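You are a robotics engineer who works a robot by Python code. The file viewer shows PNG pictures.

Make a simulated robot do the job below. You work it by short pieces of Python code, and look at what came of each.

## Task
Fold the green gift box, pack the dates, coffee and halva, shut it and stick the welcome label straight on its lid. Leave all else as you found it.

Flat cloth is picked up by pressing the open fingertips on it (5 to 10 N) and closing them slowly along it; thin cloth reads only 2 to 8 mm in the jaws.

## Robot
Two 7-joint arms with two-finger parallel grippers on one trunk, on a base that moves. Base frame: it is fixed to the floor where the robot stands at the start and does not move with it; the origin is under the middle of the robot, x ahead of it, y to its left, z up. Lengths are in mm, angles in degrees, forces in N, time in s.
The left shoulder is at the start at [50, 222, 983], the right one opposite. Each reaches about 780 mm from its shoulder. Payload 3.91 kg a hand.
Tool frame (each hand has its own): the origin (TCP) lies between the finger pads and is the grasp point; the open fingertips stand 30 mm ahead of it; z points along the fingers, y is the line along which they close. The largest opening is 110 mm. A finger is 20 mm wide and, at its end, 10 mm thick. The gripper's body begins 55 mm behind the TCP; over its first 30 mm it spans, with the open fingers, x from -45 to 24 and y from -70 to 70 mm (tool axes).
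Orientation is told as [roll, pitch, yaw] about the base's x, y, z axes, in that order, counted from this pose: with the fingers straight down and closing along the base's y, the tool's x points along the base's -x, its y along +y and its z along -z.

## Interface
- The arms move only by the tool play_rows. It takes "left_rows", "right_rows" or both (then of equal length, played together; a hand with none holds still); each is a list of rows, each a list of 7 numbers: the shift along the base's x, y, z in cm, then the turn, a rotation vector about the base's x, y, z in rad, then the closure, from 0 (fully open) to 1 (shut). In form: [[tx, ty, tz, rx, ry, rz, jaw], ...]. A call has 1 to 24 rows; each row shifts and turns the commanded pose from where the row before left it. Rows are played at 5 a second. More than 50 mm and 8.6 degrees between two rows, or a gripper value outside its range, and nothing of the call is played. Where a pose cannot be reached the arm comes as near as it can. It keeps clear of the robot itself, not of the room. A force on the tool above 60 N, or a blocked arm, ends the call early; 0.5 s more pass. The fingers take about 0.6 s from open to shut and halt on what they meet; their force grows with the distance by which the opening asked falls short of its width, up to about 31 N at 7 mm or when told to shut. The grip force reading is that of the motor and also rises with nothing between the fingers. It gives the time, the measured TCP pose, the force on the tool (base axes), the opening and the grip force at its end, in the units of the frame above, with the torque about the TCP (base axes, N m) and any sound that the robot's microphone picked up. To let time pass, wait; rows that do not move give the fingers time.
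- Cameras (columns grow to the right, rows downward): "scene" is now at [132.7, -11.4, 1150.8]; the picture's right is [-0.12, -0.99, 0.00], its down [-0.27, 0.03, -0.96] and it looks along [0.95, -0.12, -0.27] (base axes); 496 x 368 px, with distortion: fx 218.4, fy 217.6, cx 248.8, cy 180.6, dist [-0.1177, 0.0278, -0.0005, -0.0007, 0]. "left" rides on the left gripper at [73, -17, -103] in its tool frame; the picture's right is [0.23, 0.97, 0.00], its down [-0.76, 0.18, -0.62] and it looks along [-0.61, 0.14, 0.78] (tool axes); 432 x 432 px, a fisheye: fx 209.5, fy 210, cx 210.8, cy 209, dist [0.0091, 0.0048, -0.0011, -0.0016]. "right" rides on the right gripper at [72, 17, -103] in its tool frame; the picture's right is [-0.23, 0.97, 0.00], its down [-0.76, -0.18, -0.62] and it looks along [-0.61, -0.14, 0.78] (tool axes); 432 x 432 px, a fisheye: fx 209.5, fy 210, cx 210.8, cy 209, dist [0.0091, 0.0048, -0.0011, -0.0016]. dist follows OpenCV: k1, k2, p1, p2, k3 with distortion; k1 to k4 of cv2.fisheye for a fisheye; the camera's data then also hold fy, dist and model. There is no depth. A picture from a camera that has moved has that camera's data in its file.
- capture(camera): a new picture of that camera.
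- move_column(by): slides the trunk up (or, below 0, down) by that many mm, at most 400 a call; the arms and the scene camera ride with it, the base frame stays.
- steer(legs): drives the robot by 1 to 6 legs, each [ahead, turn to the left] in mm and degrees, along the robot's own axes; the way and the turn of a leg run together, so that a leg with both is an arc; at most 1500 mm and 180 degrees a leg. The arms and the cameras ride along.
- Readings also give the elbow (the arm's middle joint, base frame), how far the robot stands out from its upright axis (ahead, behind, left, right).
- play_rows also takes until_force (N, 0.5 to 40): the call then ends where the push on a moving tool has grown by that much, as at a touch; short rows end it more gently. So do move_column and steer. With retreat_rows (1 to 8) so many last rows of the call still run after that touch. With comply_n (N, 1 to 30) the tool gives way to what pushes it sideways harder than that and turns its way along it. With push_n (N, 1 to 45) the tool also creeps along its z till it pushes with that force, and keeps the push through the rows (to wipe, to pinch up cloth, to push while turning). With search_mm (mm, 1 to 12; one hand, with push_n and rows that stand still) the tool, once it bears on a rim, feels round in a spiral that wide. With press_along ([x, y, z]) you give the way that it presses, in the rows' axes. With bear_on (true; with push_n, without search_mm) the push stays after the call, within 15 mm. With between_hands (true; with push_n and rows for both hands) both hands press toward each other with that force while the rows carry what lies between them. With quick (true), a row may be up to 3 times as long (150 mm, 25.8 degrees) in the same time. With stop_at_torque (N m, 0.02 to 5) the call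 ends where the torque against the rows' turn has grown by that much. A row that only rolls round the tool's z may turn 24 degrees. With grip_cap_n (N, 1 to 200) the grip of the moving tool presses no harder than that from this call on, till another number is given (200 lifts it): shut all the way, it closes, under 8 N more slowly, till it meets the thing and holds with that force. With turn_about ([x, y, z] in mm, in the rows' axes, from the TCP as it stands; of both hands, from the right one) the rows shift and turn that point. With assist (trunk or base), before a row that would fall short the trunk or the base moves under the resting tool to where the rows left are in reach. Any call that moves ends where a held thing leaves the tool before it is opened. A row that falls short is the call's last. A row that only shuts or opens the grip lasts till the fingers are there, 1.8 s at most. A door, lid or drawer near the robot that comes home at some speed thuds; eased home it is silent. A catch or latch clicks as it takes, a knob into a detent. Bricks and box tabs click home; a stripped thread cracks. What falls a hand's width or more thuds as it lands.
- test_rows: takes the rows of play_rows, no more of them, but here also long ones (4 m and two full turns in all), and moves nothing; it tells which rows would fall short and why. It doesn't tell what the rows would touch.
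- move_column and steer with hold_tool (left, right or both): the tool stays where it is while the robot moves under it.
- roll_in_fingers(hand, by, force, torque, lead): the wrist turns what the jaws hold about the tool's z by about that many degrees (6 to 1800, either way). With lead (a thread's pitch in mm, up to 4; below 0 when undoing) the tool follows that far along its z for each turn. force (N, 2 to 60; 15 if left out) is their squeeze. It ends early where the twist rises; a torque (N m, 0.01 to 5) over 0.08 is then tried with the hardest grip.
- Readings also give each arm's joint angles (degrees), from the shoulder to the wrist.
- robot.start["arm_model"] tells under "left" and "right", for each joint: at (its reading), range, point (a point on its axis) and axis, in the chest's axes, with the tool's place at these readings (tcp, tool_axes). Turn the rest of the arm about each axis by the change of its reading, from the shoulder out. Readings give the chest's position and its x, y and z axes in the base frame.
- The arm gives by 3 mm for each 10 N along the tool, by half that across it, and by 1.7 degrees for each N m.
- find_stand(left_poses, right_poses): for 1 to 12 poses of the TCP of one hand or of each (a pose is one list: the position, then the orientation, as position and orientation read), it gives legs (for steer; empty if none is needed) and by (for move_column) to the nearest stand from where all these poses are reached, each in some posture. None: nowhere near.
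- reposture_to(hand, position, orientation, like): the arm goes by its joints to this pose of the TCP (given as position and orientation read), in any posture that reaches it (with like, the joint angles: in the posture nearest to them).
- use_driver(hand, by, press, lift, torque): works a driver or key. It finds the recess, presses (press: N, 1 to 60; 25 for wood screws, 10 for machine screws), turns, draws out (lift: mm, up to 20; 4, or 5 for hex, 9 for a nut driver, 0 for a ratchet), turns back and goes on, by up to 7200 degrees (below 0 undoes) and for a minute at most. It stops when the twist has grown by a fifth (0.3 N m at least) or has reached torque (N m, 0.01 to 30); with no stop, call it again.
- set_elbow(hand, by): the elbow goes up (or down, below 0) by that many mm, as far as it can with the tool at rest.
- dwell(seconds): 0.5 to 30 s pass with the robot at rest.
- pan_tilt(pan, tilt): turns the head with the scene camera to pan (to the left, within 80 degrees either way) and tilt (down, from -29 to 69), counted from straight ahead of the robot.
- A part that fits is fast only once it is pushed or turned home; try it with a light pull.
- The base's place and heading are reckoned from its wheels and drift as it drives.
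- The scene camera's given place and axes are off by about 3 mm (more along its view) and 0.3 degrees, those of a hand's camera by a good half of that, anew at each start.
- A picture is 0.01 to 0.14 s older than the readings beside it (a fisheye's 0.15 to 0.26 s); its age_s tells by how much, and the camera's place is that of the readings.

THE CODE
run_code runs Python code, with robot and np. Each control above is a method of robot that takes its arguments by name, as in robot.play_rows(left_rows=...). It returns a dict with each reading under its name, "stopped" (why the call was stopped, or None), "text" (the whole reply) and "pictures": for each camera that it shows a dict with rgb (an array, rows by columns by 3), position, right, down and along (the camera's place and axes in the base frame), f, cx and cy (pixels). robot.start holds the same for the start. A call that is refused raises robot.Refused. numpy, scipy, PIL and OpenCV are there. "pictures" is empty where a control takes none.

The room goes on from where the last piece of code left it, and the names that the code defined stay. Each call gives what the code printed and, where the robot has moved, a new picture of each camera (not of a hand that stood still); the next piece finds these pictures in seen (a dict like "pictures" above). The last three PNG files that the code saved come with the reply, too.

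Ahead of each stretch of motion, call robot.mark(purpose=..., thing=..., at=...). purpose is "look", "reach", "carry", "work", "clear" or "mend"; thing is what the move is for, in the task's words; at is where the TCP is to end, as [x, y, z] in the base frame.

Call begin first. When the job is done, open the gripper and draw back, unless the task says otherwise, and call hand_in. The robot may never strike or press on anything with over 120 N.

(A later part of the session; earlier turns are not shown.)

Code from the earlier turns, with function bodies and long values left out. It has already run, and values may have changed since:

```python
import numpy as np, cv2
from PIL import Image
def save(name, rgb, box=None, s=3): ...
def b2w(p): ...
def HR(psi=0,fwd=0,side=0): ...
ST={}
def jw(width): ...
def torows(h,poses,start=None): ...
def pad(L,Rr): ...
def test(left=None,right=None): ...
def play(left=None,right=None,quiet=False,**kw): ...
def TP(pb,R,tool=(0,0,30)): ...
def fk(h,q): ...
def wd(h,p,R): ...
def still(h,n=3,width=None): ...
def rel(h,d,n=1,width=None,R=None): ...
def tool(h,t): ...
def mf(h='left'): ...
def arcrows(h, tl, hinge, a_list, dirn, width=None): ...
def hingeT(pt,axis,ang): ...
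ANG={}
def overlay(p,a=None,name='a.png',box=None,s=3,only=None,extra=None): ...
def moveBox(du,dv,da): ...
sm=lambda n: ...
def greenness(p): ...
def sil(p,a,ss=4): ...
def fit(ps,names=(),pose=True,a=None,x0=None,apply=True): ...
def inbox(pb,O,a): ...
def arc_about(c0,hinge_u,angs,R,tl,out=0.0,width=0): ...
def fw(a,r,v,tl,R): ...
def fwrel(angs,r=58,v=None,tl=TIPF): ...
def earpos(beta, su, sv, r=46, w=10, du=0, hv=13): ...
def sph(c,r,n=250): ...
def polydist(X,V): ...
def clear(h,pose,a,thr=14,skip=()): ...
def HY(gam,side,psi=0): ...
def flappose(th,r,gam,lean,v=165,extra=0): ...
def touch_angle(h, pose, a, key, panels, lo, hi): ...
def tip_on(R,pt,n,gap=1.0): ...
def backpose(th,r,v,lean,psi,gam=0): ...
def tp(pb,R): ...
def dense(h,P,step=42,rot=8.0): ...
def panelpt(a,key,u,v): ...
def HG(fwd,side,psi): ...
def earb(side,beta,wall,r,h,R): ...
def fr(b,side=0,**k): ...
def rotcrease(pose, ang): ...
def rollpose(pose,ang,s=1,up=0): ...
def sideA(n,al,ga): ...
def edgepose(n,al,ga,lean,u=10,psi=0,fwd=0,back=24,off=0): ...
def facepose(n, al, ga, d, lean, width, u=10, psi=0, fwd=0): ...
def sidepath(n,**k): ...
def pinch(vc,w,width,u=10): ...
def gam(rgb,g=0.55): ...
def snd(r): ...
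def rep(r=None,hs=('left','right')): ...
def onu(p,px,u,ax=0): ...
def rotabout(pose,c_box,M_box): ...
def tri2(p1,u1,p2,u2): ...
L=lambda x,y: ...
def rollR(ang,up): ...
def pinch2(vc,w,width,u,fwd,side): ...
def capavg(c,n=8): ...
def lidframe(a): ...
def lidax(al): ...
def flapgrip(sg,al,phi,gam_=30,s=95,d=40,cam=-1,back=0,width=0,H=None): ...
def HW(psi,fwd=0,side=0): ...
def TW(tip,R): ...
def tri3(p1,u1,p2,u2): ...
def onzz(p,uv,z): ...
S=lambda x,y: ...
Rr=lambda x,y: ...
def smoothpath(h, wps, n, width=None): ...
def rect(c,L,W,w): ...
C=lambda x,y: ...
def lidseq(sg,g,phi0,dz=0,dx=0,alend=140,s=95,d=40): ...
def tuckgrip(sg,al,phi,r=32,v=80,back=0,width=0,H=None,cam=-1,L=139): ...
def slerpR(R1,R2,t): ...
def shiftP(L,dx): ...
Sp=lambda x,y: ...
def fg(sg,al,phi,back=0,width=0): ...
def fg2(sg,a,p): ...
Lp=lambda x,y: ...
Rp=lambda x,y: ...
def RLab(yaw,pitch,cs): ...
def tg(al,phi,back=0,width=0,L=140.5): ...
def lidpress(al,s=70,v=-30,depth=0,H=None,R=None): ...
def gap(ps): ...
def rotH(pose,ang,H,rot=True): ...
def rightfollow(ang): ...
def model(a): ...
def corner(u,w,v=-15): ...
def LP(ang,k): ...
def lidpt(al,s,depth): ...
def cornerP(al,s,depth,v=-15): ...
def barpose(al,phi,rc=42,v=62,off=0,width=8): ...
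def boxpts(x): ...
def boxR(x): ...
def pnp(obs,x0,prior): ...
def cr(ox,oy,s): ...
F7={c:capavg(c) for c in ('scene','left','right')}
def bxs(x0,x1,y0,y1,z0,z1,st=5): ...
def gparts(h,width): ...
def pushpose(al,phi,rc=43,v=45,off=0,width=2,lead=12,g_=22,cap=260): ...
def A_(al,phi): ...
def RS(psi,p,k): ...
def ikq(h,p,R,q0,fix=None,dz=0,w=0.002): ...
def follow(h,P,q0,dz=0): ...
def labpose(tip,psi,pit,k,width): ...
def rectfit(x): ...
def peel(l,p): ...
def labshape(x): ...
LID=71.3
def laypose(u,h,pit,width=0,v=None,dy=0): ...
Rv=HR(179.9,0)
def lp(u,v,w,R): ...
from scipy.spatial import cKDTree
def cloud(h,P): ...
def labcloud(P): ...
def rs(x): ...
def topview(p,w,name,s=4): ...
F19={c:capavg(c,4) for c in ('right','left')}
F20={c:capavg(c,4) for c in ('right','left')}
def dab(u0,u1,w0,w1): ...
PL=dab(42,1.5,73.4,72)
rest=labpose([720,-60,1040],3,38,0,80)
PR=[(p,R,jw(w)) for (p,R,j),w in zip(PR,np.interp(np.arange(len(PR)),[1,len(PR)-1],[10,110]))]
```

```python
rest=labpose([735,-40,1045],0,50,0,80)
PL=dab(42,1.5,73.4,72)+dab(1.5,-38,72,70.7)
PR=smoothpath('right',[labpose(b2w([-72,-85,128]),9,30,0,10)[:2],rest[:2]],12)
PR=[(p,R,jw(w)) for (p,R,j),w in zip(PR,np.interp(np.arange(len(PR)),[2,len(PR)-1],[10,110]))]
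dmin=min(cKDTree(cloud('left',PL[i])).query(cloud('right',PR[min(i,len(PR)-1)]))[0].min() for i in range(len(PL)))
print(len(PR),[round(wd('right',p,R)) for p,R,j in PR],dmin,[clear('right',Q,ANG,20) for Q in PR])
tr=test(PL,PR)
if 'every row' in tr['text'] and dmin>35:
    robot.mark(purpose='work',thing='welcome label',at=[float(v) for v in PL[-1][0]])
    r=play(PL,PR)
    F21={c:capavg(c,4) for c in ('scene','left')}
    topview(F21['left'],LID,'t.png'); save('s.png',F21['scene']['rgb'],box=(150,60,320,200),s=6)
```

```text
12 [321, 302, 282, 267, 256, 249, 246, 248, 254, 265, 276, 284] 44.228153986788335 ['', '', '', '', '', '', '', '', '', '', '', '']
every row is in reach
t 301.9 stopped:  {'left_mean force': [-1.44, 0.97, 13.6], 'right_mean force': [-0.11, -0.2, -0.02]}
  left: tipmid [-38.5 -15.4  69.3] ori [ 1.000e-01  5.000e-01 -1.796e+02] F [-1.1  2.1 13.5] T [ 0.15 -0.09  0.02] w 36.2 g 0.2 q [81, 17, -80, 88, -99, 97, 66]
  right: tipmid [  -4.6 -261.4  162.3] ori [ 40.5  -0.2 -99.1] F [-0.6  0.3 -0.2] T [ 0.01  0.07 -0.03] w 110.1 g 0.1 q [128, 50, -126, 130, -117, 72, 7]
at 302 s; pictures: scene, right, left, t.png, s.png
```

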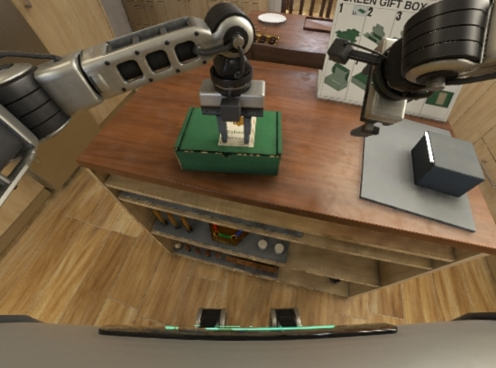

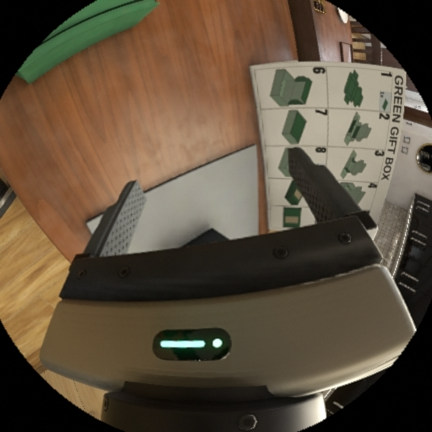

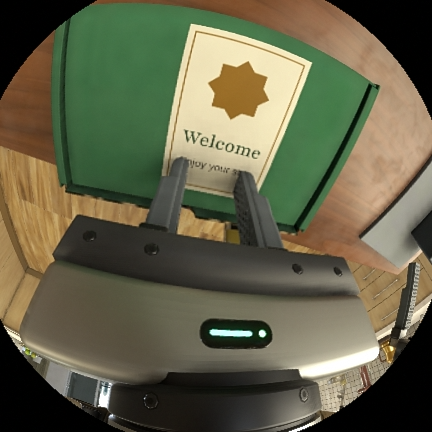

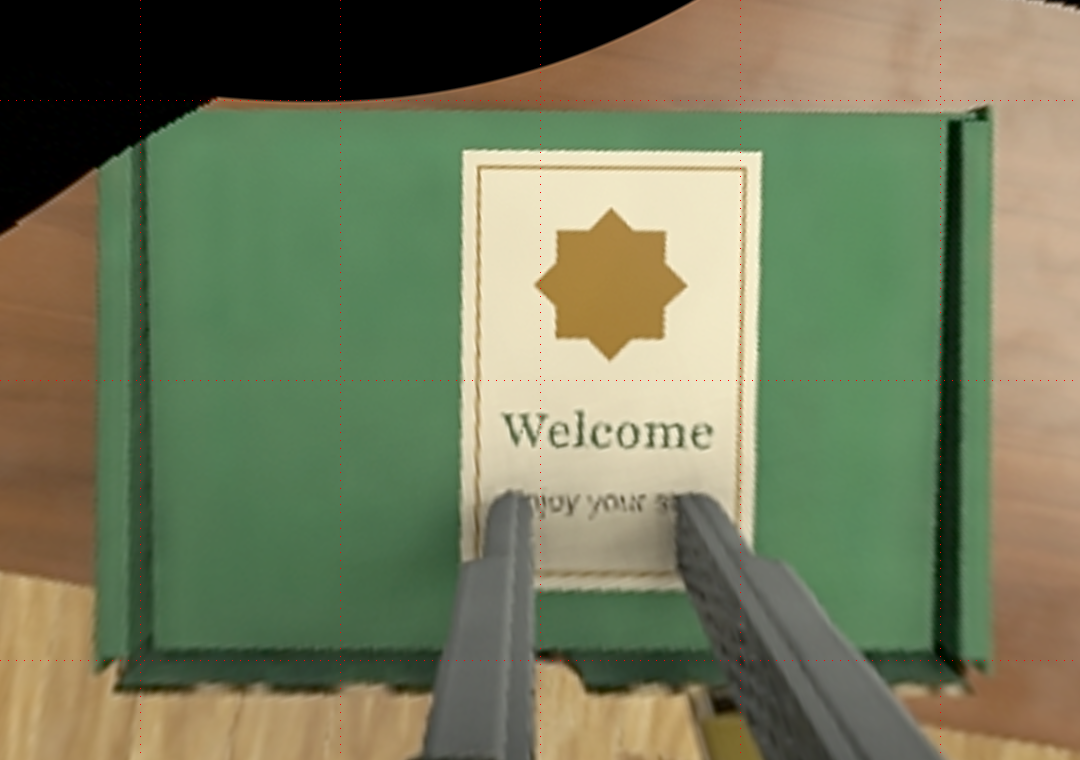

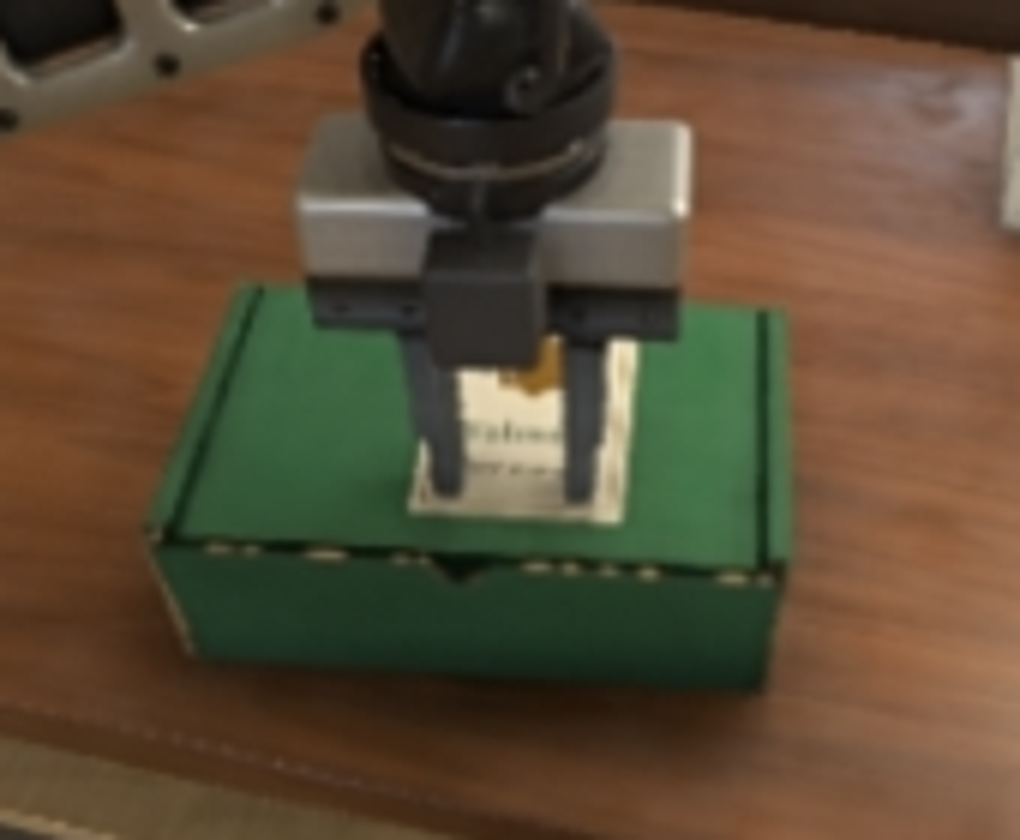

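```python
Rf=HR(179.9,12)
PL=smoothpath('left',[lp(-38,-14,100,Rv),lp(-42,30,150,HR(179.9,6)),lp(-50,110,190,Rf)],9)
PL=[(p,R,jw(w)) for (p,R,j),w in zip(PL,np.interp(np.arange(len(PL)),[1,len(PL)-1],[36,110]))]
tr=test(PL,None)
if 'every row' in tr['text']:
    robot.mark(purpose='clear',thing='gift box',at=[float(v) for v in PL[-1][0]])
    r=play(PL,None)
    F22={c:capavg(c,6) for c in ('scene','left','right')}
    im=topview(F22['left'],LID,'t.png'); save('s.png',gam(F22['scene']['rgb'],0.75),box=(160,90,300,190),s=8); save('l2.png',gam(F22['left']['rgb'],0.75),box=(120,40,420,280),s=3.5)
```

```text
every row is in reach
t 304.1 stopped:  
  left: tipmid [-50.2 109.1 190.5] ori [  0.   12.2 179.8] F [ 0.4  0.3 -0.4] T [ 0.    0.   -0.02] w 110.1 g 0.1 q [93, 41, -73, 107, -93, 102, 60]
  right: tipmid [  -3.4 -262.2  160.8] ori [ 40.4  -0.2 -99.1] F [ 0.1 -0.4 -0.1] T [ 0.01 -0.01 -0.01] w 110.1 g 0.1 q [127, 50, -126, 130, -118, 72, 8]
at 304 s; pictures: scene, left, t.png, s.png, l2.png
```

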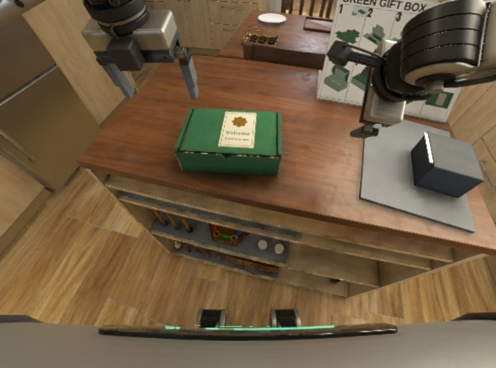

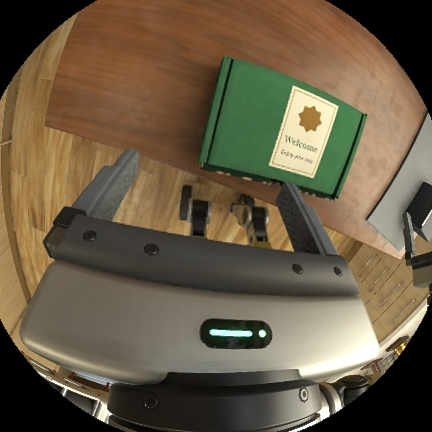

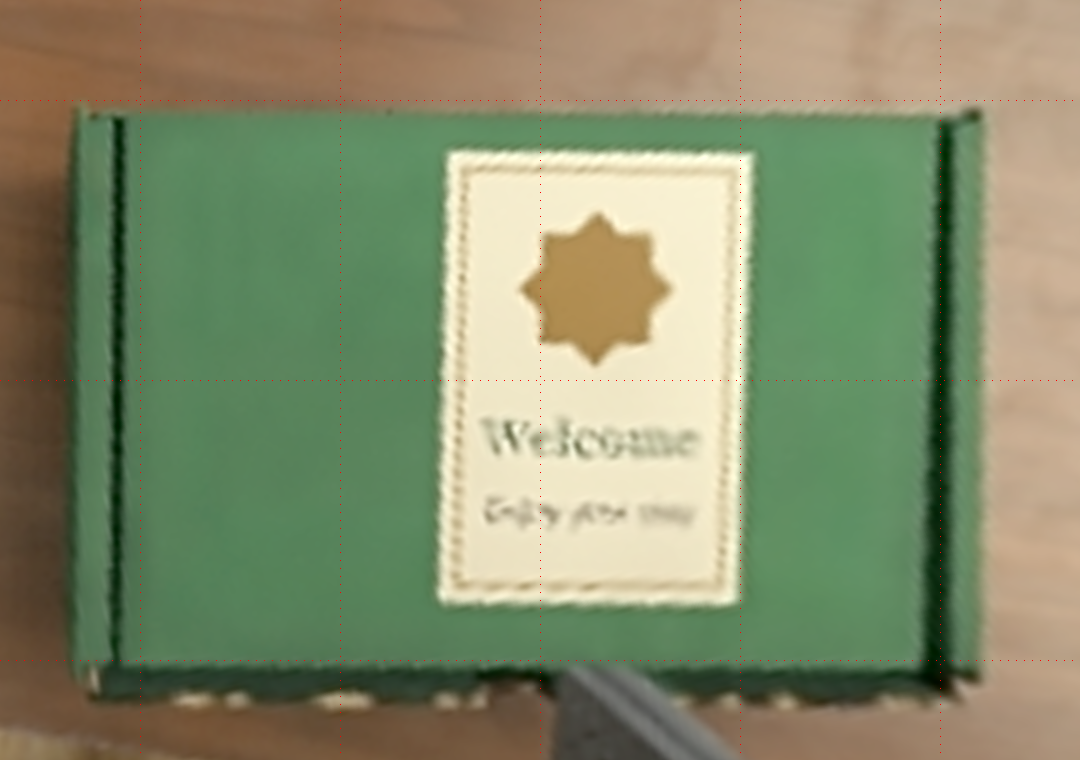

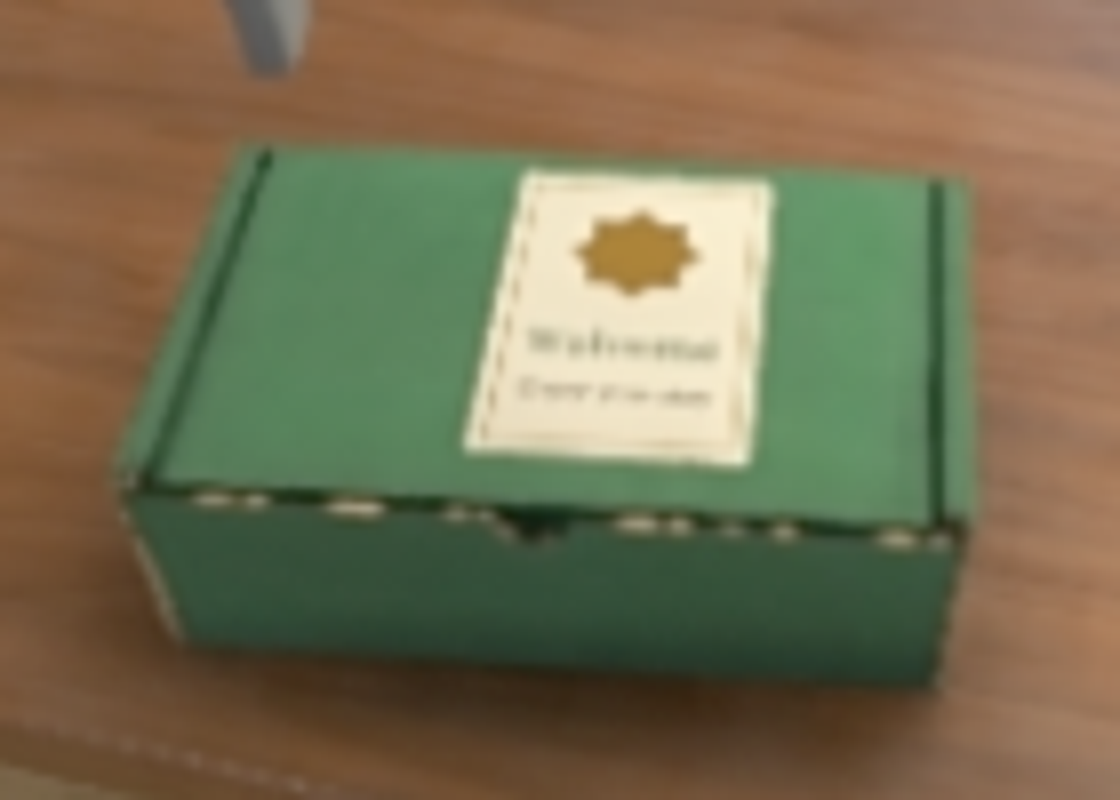

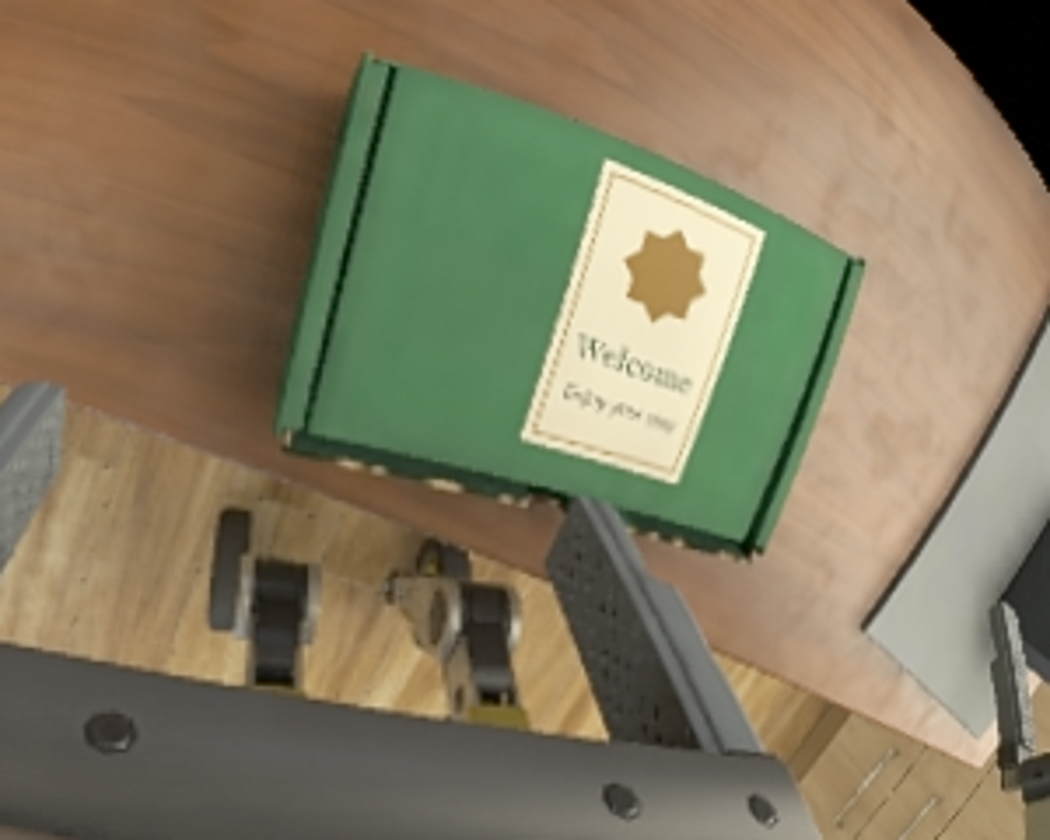

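```python
r=robot.dwell(seconds=3); print(r.get('heard'))
F23={c:capavg(c,6) for c in ('scene','left')}
cl=cr(120,40,3.5)
P_={k:onu(F23['left'],cl(*q),w,2) for k,q,w in (('labBL',(606,158),73.5),('labBR',(766,232),73.5),('labFL',(521,439),68.5),('labFR',(679,483),68.5),('lidBL',(398,67),73.8),('lidBR',(846,261),73.8),('lidFL',(311,431),68),('lidFR',(747,541),68))}
ang=lambda a,b:np.degrees(np.arctan2(*(P_[b]-P_[a])[[1,0]]))
print('label long edges',ang('labFL','labBL').round(1),ang('labFR','labBR').round(1),'lid',ang('lidFL','lidBL').round(1),ang('lidFR','lidBR').round(1))
print('label short edges',ang('labBR','labBL').round(1),ang('labFR','labFL').round(1),'lid',ang('lidBR','lidBL').round(1),ang('lidFR','lidFL').round(1))
a=np.asarray(F22['scene']['rgb'],float); b=np.asarray(F23['scene']['rgb'],float); print('change over box',np.abs(a-b)[100:180,170:290].mean().round(2),np.abs(a-b)[100:180,170:290].max())
Image.fromarray(np.vstack([F7['scene']['rgb'][:240,150:],F23['scene']['rgb'][:240,150:]])).resize((346*2,960),Image.BICUBIC).save('s.png')
```

```text
None
label long edges 0.0 0.2 lid 0.3 1.7
label short edges 89.6 90.2 lid 89.2 89.8
change over box 0.76 25.0
at 307 s; pictures: scene, s.png
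```

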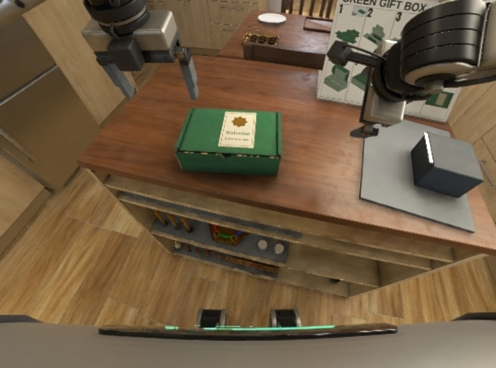

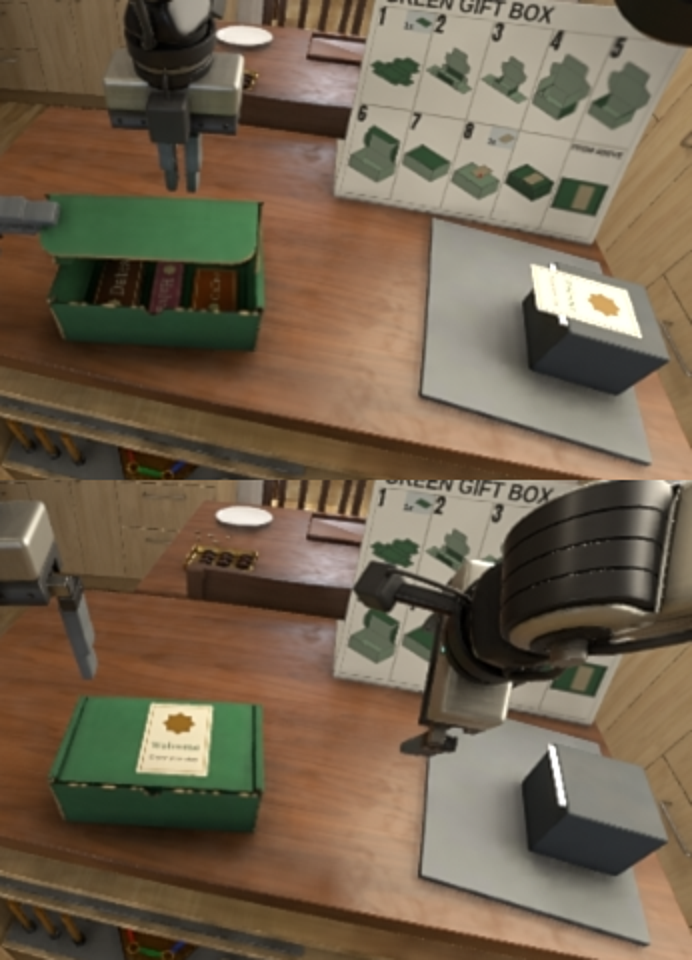

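Request:
hand_in()

```text
Handed in.
```

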